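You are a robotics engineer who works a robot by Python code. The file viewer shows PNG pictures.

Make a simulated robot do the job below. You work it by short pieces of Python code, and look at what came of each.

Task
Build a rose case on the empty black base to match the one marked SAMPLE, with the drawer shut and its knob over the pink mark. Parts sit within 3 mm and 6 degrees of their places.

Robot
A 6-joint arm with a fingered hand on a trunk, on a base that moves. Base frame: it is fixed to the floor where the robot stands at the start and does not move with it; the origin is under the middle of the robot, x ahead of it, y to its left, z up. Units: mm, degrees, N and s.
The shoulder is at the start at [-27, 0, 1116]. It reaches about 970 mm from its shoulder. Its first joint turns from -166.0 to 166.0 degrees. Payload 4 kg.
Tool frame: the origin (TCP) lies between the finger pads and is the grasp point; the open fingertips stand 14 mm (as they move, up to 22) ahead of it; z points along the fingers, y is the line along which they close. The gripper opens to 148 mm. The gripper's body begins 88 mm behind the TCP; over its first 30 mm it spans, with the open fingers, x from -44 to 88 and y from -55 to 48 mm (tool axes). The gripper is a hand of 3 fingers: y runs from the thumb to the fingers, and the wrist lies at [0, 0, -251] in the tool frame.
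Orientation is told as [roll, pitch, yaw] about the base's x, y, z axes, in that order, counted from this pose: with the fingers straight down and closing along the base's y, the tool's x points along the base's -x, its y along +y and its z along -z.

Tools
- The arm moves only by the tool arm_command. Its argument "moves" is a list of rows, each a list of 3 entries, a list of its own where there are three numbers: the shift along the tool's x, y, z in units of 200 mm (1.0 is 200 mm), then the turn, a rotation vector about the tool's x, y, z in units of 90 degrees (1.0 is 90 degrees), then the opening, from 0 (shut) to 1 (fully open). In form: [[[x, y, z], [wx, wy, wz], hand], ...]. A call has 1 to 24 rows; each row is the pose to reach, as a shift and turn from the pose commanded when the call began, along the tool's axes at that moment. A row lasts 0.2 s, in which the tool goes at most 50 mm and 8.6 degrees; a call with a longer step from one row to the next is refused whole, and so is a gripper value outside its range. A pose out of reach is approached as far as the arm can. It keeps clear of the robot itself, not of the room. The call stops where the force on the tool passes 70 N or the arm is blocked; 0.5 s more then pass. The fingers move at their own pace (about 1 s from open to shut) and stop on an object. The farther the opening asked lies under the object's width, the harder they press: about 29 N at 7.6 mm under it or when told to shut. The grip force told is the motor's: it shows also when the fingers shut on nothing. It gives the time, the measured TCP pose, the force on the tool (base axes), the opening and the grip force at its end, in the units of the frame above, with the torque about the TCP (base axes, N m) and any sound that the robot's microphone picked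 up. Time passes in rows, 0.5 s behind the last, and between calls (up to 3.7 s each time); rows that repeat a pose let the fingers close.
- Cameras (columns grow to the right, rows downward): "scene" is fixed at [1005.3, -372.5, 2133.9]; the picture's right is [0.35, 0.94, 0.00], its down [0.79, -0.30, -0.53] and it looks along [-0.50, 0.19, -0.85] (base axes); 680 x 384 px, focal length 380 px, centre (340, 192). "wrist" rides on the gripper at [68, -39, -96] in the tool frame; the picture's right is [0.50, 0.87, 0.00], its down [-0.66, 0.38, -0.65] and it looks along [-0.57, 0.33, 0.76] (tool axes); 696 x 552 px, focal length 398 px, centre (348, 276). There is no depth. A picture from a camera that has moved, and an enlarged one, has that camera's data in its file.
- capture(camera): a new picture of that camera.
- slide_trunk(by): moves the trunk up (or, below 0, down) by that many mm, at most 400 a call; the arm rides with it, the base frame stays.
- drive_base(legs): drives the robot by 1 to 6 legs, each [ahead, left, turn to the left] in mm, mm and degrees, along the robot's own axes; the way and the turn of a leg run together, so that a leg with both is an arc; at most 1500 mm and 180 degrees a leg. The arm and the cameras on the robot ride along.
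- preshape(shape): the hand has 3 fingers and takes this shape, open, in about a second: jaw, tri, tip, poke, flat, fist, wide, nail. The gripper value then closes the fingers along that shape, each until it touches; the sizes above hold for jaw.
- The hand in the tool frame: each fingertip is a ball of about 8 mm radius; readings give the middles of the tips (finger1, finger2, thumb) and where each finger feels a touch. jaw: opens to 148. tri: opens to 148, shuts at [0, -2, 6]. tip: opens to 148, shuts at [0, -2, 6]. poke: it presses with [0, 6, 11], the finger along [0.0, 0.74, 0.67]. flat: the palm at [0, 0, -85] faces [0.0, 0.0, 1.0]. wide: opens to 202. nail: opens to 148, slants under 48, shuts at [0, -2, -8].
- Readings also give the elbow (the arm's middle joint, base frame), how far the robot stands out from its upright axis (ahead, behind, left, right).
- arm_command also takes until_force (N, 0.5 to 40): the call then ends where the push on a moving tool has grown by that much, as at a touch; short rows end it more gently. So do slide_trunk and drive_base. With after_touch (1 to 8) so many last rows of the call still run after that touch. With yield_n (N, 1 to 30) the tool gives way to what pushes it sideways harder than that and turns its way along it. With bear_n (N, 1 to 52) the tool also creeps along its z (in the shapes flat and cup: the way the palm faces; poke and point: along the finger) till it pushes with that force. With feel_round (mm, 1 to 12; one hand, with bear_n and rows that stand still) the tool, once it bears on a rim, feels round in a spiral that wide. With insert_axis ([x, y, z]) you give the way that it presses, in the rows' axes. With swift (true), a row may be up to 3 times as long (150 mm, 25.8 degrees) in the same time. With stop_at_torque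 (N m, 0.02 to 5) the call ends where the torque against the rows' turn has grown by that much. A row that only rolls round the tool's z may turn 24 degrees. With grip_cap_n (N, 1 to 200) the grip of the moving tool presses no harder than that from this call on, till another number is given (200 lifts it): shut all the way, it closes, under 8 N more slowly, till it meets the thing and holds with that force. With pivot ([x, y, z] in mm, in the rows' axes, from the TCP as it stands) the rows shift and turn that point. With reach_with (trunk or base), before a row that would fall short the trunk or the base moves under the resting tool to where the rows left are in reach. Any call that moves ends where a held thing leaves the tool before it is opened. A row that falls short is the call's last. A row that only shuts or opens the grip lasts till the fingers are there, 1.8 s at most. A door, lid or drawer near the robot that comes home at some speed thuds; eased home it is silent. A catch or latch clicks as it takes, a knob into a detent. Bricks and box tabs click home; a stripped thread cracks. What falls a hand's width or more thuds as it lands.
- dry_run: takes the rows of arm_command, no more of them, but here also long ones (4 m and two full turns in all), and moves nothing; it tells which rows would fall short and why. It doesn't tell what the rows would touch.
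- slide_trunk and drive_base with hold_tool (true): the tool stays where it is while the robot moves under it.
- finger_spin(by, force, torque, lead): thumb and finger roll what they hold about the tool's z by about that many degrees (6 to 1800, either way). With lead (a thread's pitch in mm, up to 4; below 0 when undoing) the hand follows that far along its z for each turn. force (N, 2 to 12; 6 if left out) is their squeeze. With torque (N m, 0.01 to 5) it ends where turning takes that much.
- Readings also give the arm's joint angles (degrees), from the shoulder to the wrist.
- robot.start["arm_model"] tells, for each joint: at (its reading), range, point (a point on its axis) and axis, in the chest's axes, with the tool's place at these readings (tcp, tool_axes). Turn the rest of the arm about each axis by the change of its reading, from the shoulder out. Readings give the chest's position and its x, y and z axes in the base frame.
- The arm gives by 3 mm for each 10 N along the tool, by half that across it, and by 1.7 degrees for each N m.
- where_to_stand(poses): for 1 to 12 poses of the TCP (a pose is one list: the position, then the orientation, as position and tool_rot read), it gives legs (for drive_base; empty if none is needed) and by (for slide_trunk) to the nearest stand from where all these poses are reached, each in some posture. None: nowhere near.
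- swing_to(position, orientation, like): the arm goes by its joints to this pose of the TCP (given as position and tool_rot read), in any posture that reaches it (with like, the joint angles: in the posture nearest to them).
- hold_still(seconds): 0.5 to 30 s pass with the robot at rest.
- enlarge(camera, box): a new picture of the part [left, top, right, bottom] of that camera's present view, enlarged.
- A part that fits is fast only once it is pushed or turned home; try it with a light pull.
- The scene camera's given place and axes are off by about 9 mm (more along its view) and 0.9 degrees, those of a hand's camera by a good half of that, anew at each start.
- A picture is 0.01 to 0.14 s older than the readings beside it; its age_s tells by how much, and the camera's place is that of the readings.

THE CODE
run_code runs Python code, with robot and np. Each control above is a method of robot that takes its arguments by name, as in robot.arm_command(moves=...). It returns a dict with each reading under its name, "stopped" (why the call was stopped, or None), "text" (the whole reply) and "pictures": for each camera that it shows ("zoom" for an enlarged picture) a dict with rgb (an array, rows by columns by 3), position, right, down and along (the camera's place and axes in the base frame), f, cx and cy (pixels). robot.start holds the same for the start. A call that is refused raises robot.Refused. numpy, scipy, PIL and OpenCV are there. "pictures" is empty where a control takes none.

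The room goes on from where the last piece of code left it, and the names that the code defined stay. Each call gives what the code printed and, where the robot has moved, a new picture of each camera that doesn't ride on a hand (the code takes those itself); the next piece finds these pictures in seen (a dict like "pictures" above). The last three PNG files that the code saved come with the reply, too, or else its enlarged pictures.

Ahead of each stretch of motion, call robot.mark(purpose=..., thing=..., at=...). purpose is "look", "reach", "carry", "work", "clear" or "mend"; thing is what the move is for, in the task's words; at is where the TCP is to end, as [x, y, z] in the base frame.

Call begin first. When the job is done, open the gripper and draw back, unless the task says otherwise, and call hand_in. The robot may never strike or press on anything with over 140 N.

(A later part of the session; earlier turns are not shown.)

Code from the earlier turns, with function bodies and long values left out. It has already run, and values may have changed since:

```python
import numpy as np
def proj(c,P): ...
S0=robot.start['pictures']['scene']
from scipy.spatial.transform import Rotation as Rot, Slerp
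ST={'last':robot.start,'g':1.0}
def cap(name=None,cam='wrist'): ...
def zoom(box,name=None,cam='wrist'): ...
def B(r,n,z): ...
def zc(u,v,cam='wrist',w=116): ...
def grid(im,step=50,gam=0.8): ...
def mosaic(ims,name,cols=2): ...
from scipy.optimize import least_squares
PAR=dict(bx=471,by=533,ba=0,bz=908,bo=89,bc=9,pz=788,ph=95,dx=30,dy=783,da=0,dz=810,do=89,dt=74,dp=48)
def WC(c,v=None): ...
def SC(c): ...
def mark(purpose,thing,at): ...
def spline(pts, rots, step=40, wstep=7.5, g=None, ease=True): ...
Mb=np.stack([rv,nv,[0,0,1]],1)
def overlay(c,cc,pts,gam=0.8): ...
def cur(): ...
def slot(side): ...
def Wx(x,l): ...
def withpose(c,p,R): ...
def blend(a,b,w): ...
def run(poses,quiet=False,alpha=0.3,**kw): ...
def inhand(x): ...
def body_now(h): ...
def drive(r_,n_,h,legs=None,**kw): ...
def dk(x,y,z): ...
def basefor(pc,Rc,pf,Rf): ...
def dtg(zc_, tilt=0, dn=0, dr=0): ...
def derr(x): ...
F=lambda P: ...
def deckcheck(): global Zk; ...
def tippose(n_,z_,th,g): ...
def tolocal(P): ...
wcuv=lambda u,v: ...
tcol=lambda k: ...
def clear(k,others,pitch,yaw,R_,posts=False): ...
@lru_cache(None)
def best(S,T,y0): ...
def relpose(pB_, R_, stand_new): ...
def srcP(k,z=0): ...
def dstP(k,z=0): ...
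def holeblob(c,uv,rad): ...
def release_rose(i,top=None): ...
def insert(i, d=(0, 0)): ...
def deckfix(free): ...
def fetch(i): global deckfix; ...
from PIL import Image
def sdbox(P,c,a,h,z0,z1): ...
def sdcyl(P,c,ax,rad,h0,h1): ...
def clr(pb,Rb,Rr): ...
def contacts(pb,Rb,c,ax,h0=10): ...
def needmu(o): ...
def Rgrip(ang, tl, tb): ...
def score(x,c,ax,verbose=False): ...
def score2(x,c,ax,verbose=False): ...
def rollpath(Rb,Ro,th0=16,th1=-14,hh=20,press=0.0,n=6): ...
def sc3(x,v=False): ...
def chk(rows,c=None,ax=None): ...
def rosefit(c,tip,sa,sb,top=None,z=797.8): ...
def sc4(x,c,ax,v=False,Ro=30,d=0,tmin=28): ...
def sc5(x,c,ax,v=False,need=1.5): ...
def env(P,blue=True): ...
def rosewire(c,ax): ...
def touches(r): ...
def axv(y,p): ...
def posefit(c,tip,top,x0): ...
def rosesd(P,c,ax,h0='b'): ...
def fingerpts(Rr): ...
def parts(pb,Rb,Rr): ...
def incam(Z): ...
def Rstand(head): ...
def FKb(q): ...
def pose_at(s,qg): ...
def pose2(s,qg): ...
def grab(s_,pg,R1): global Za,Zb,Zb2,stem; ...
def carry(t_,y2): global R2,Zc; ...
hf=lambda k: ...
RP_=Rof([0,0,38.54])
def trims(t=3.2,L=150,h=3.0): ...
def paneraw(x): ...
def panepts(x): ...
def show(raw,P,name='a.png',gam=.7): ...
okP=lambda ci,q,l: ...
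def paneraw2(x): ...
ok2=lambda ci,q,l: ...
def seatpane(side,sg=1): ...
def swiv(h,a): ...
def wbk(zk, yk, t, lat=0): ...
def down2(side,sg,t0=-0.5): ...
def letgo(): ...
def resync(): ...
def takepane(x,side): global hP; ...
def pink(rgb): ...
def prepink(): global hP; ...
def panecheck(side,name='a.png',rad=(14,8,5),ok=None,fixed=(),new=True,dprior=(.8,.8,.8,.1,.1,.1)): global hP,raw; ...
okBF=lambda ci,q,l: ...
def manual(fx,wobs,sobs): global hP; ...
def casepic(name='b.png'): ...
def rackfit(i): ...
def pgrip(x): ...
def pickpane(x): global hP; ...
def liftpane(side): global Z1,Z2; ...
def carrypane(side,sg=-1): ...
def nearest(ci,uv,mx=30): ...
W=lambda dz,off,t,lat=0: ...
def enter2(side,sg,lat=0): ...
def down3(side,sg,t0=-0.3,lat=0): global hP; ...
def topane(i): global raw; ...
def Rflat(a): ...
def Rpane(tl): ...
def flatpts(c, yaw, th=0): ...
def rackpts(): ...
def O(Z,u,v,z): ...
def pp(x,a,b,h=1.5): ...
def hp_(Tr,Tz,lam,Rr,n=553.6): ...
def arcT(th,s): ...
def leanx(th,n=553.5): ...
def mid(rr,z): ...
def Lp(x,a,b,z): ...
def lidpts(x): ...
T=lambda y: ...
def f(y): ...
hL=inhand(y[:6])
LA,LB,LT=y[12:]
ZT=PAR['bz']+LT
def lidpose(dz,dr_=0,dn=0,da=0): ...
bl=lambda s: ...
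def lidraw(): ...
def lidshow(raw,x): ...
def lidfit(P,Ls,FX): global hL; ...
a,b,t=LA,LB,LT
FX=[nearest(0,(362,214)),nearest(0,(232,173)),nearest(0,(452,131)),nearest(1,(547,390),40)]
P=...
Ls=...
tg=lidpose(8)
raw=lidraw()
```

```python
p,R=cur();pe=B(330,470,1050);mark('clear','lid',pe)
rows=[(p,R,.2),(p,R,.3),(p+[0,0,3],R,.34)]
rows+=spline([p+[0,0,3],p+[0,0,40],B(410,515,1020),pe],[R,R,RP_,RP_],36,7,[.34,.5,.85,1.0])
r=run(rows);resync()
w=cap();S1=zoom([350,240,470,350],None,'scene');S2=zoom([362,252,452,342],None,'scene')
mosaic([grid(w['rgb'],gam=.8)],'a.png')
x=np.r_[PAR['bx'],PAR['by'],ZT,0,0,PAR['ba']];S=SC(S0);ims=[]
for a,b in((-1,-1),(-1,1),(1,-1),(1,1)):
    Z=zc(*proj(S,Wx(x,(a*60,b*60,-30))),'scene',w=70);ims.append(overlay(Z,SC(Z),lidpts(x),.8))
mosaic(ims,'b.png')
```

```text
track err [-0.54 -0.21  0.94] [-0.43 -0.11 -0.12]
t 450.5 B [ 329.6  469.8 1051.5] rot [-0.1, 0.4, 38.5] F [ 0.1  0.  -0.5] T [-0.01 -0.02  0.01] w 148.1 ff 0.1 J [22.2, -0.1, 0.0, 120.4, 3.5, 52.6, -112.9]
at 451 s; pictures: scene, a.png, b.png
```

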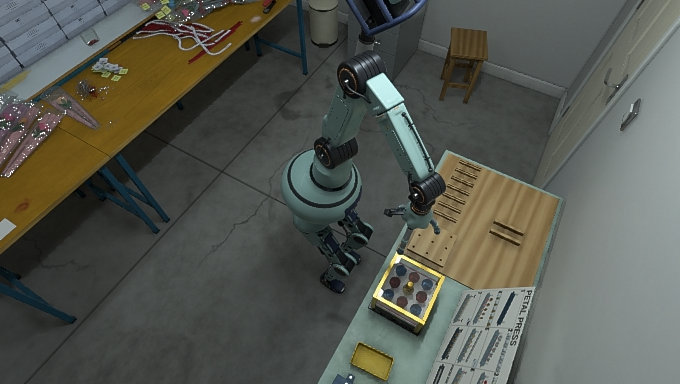

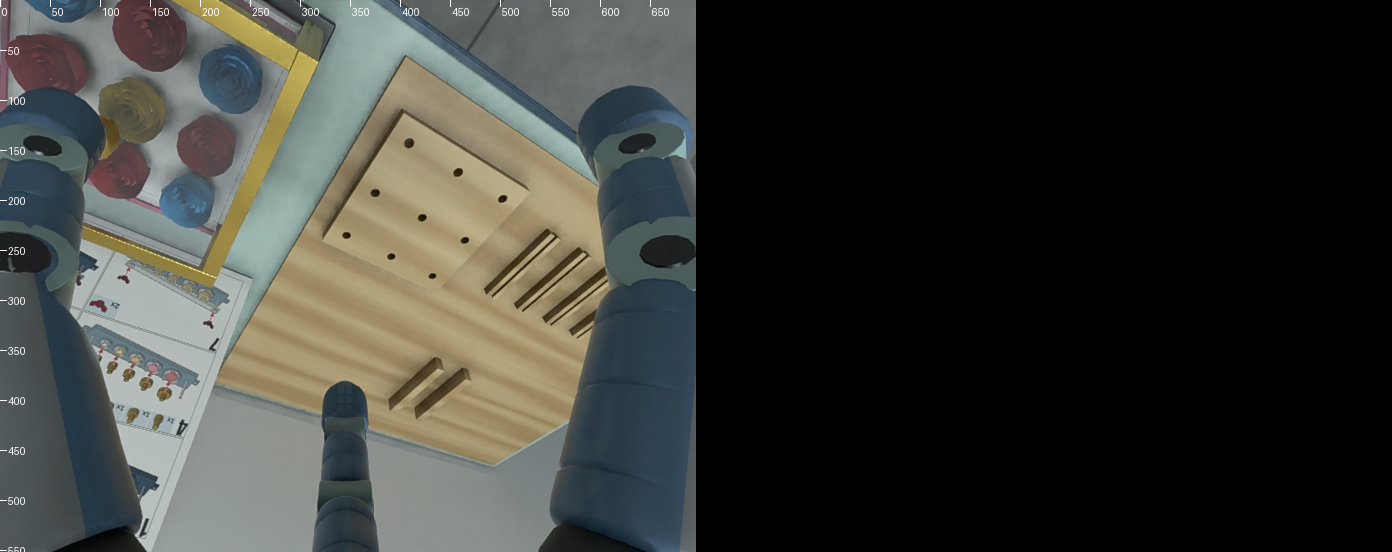

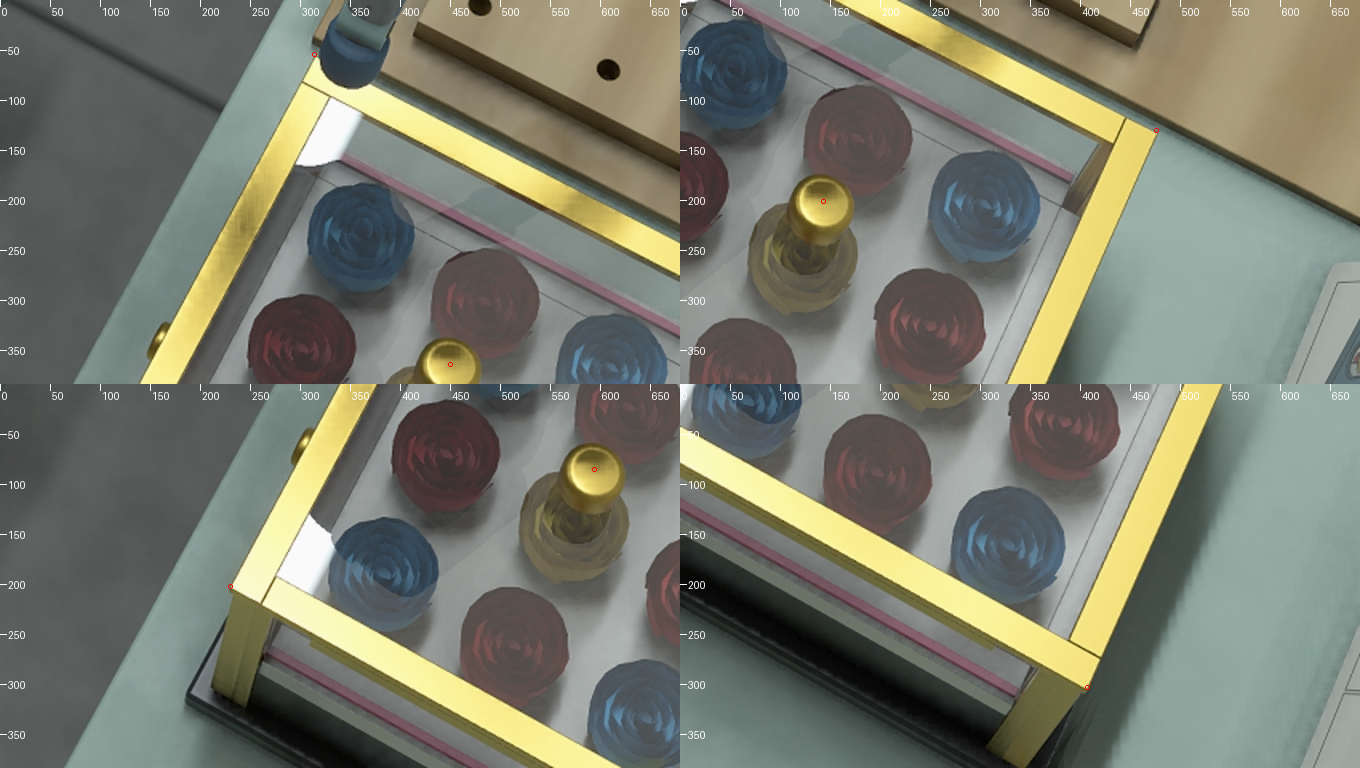

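```python
st=robot.start['pictures'];print(st.keys())
now=cap(None,'scene')
A=Image.fromarray(st['scene']['rgb']);Bn=Image.fromarray(now['rgb'])
J=Image.new('RGB',(1360,384+552));J.paste(A,(0,0));J.paste(Bn,(680,0))
if 'wrist' in st: J.paste(Image.fromarray(st['wrist']['rgb']),(0,384))
J.save('a.png')
import os;print(sorted([f for f in os.listdir('.') if not f[0].isdigit()])[:80])
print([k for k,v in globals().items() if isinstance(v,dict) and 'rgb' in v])
```

```text
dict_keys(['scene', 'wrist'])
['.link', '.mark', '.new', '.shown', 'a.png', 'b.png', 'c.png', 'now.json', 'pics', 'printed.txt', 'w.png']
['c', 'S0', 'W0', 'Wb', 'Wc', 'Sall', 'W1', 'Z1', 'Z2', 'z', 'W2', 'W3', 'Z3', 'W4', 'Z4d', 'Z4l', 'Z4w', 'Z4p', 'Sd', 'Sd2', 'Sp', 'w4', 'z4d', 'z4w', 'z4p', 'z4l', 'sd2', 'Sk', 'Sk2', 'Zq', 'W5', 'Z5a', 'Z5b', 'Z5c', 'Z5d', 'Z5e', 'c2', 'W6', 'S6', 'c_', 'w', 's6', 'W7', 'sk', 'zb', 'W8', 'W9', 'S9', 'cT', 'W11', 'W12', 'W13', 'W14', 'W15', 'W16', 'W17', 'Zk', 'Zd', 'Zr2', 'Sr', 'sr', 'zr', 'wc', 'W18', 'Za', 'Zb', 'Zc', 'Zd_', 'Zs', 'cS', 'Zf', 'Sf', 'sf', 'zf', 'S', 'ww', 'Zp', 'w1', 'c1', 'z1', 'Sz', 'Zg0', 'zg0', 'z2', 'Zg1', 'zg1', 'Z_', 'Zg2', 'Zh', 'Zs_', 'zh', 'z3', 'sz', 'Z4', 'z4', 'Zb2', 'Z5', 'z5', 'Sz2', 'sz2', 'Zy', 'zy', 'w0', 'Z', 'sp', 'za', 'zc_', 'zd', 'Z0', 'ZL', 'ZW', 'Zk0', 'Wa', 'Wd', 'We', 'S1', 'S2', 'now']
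at 451 s; pictures: a.png
```

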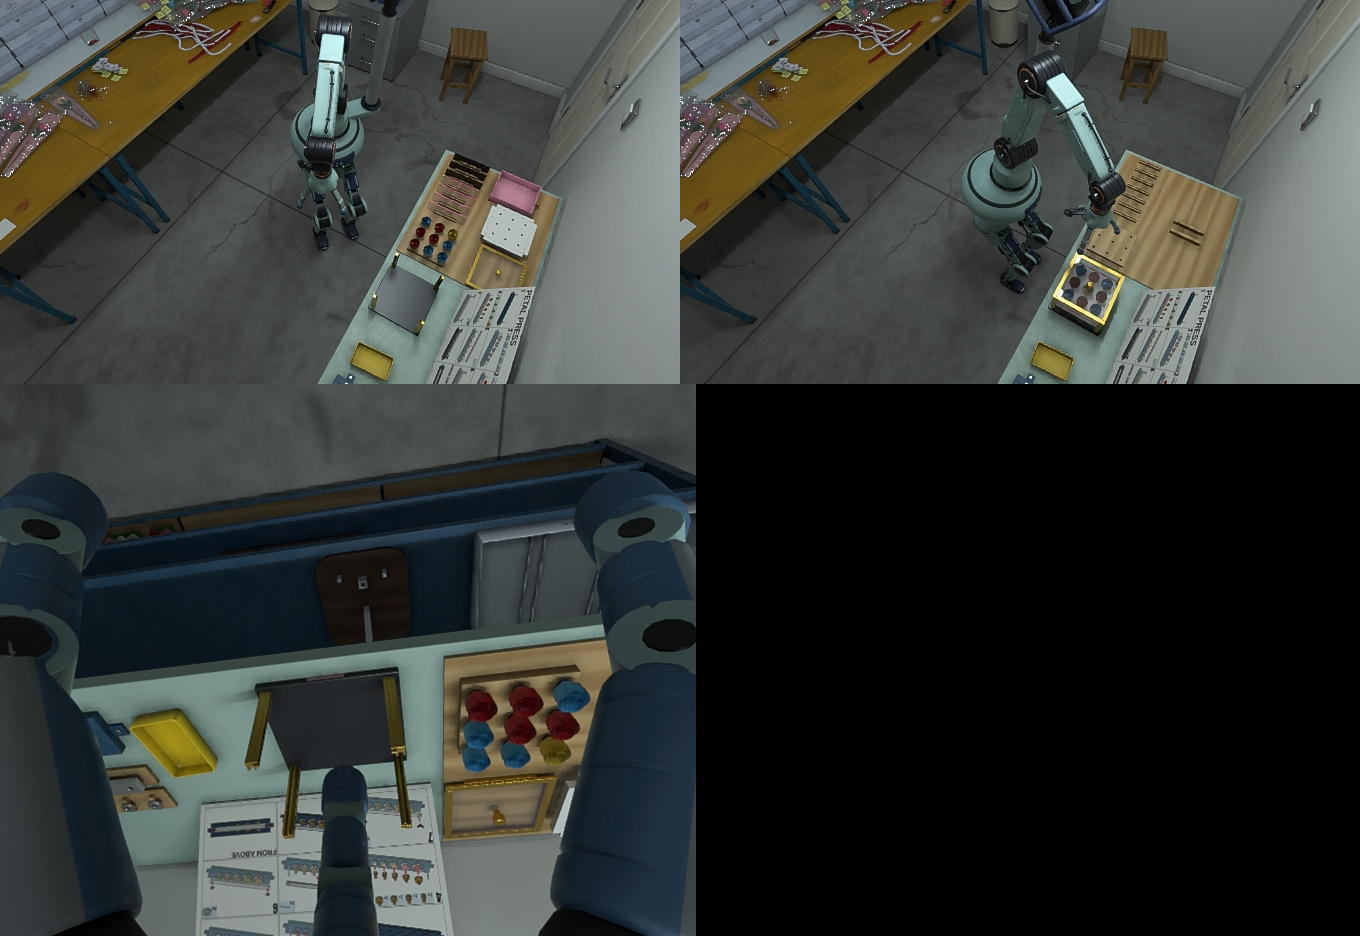

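```python
mosaic([grid(globals()[k]['rgb'],gam=.7) for k in('W1','W2','W3','Z3','W4','W5')],'a.png')
fs=sorted(os.listdir('pics'));print(len(fs),fs[:60])
```

```text
2092 ['000_scene.json', '000_scene.png', '000_wrist.json', '000_wrist.png', '001_scene.json', '001_scene.png', '002_zoom.json', '002_zoom.png', '003_zoom.json', '003_zoom.png', '004_wrist.json', '004_wrist.png', '005_zoom.json', '005_zoom.png', '006_zoom.json', '006_zoom.png', '007_zoom.json', '007_zoom.png', '008_zoom.json', '008_zoom.png', '009_zoom.json', '009_zoom.png', '010_zoom.json', '010_zoom.png', '011_zoom.json', '011_zoom.png', '012_zoom.json', '012_zoom.png', '013_zoom.json', '013_zoom.png', '014_zoom.json', '014_zoom.png', '015_zoom.json', '015_zoom.png', '016_zoom.json', '016_zoom.png', '017_zoom.json', '017_zoom.png', '018_zoom.json', '018_zoom.png', '019_zoom.json', '019_zoom.png', '020_zoom.json', '020_zoom.png', '021_zoom.json', '021_zoom.png', '023_scene.json', '023_scene.png', '025_wrist.json', '025_wrist.png', '026_scene.json', '026_scene.png', '027_zoom.json', '027_zoom.png', '028_zoom.json', '028_zoom.png', '029_zoom.json', '029_zoom.png', '031_scene.json', '031_scene.png']
at 451 s; pictures: a.png
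```

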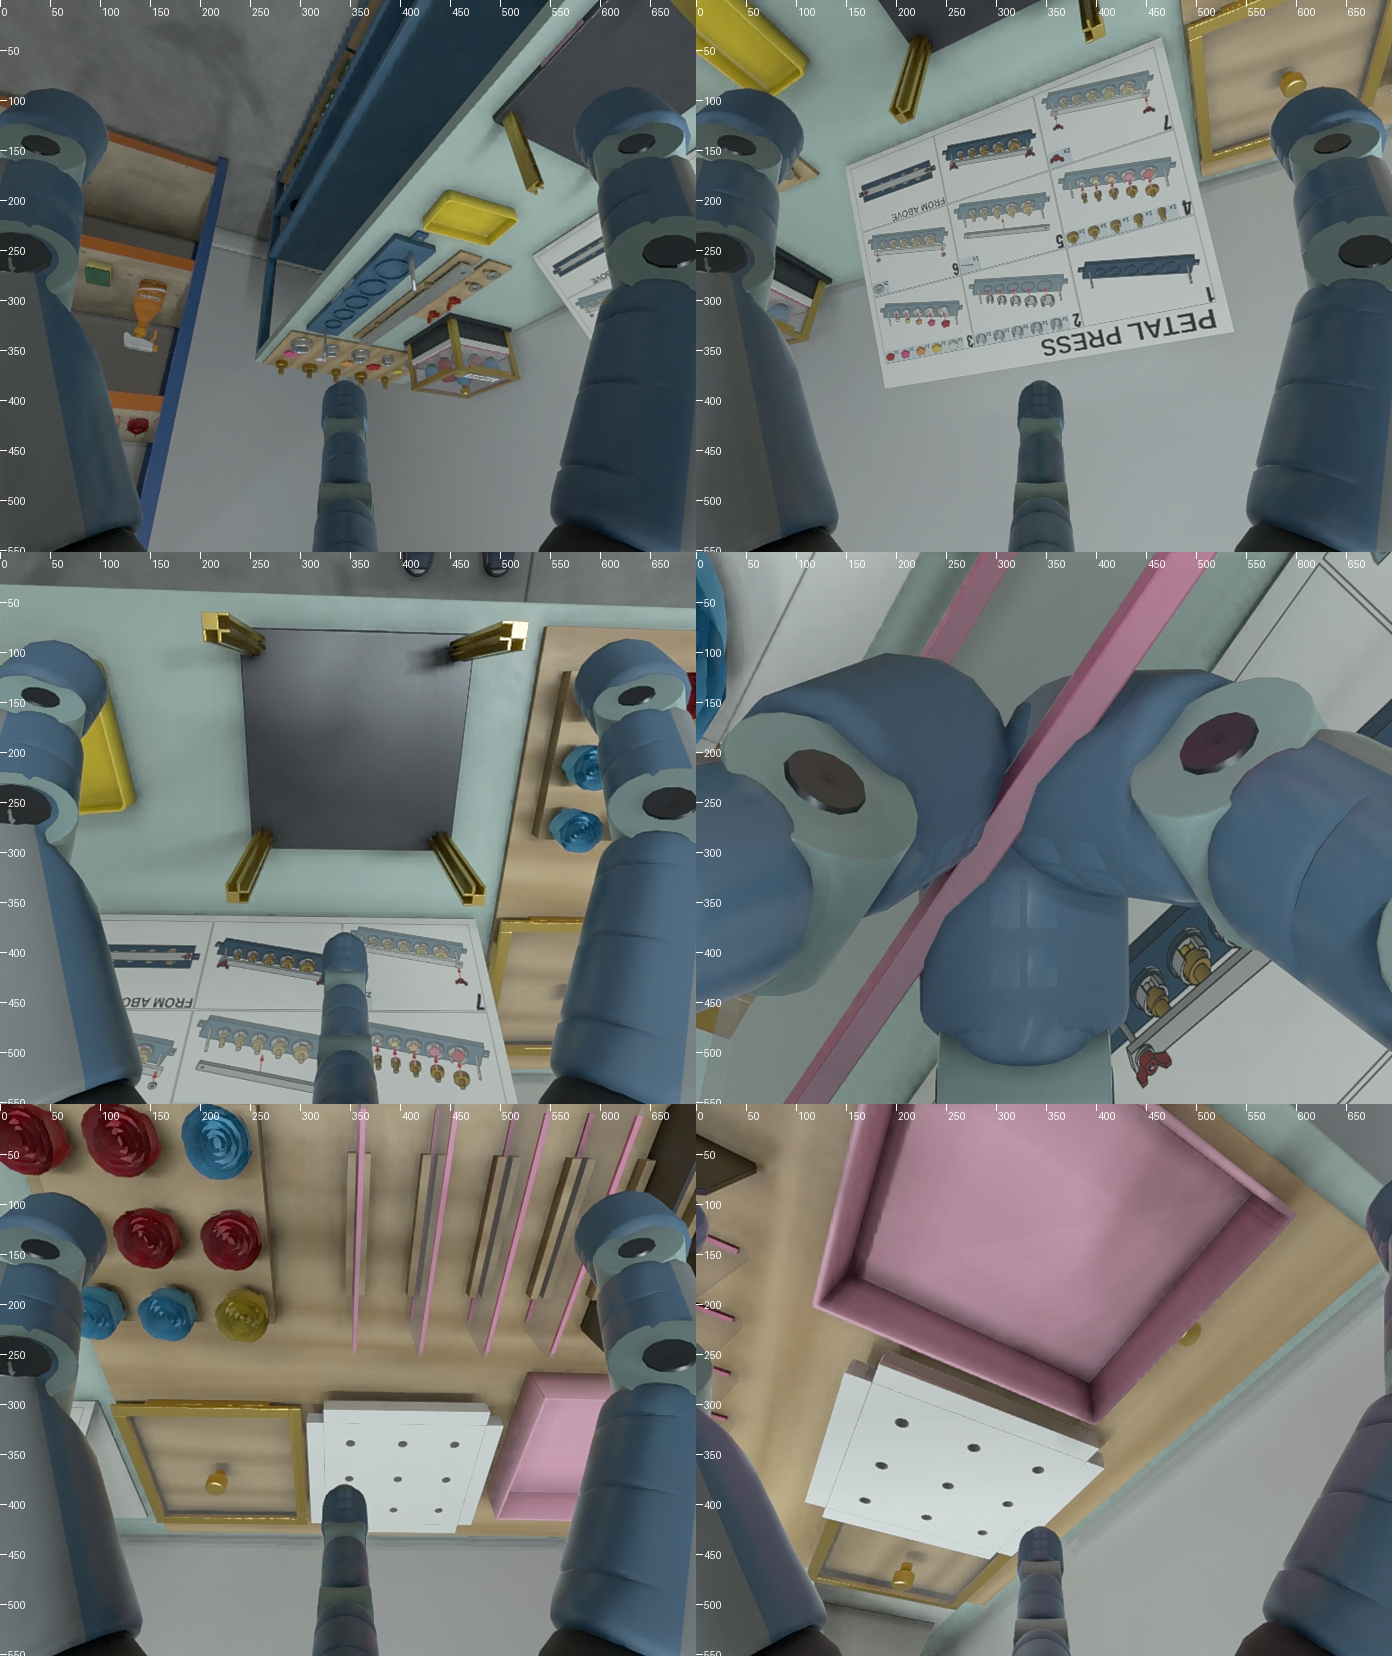

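```python
ims=[Image.open('pics/%s_zoom.png'%k).convert('RGB').rotate(180) for k in('027','028','029')]
ims.append(Image.fromarray(zoom([0,0,360,290])['rgb']).rotate(180))
mosaic(ims,'a.png')
import json
Zn=zoom([366,252,426,290],None,'scene')
cand=[]
for f_ in fs:
    if f_.endswith('zoom.json'):
        j=json.load(open('pics/'+f_))
        if abs(j.get('f',0)-Zn['f'])<1 and abs(j['cx']-Zn['cx'])<1 and abs(j['cy']-Zn['cy'])<1: cand.append(f_)
cand=sorted(cand,key=lambda s:int(s.split('_')[0]));print(cand)
mosaic([grid(np.array(Image.open('pics/'+cand[0].replace('json','png')).convert('RGB'))),grid(Zn['rgb'])],'b.png')
```

```text
['1001_zoom.json', '1068_zoom.json', '1195_zoom.json']
at 451 s; pictures: a.png, b.png
```

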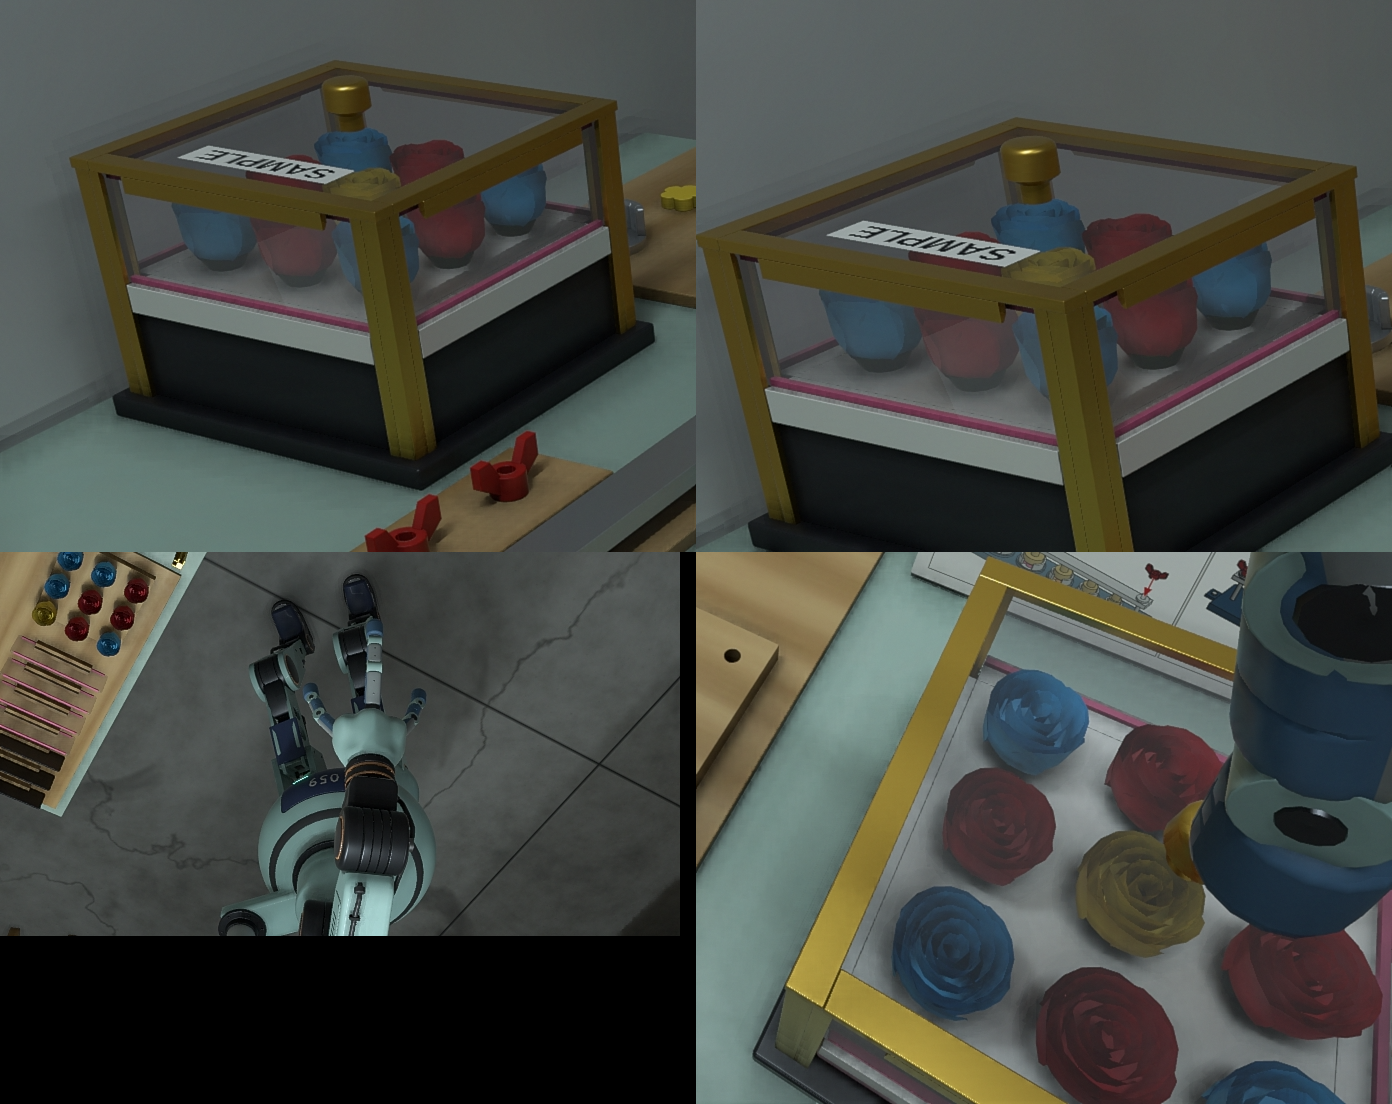

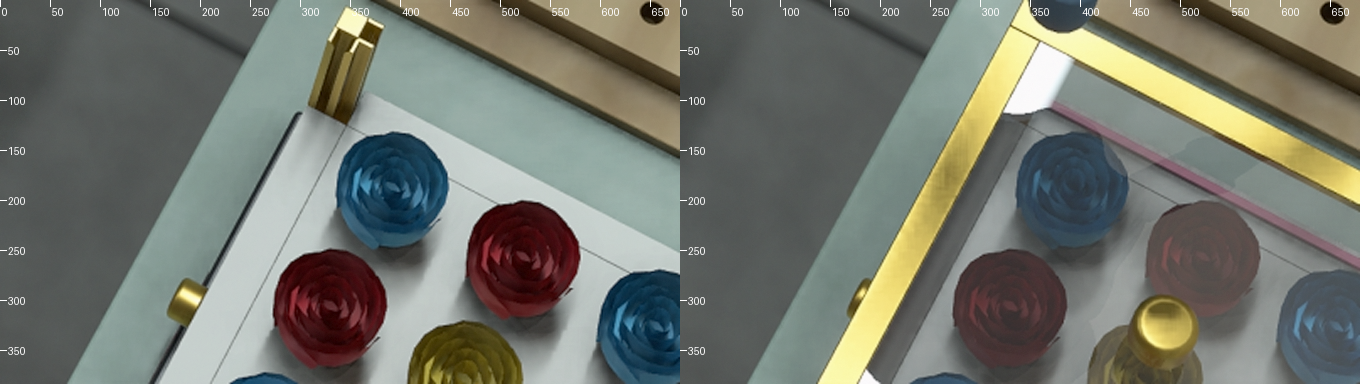

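Request:
hand_in()

```text
Handed in.
```

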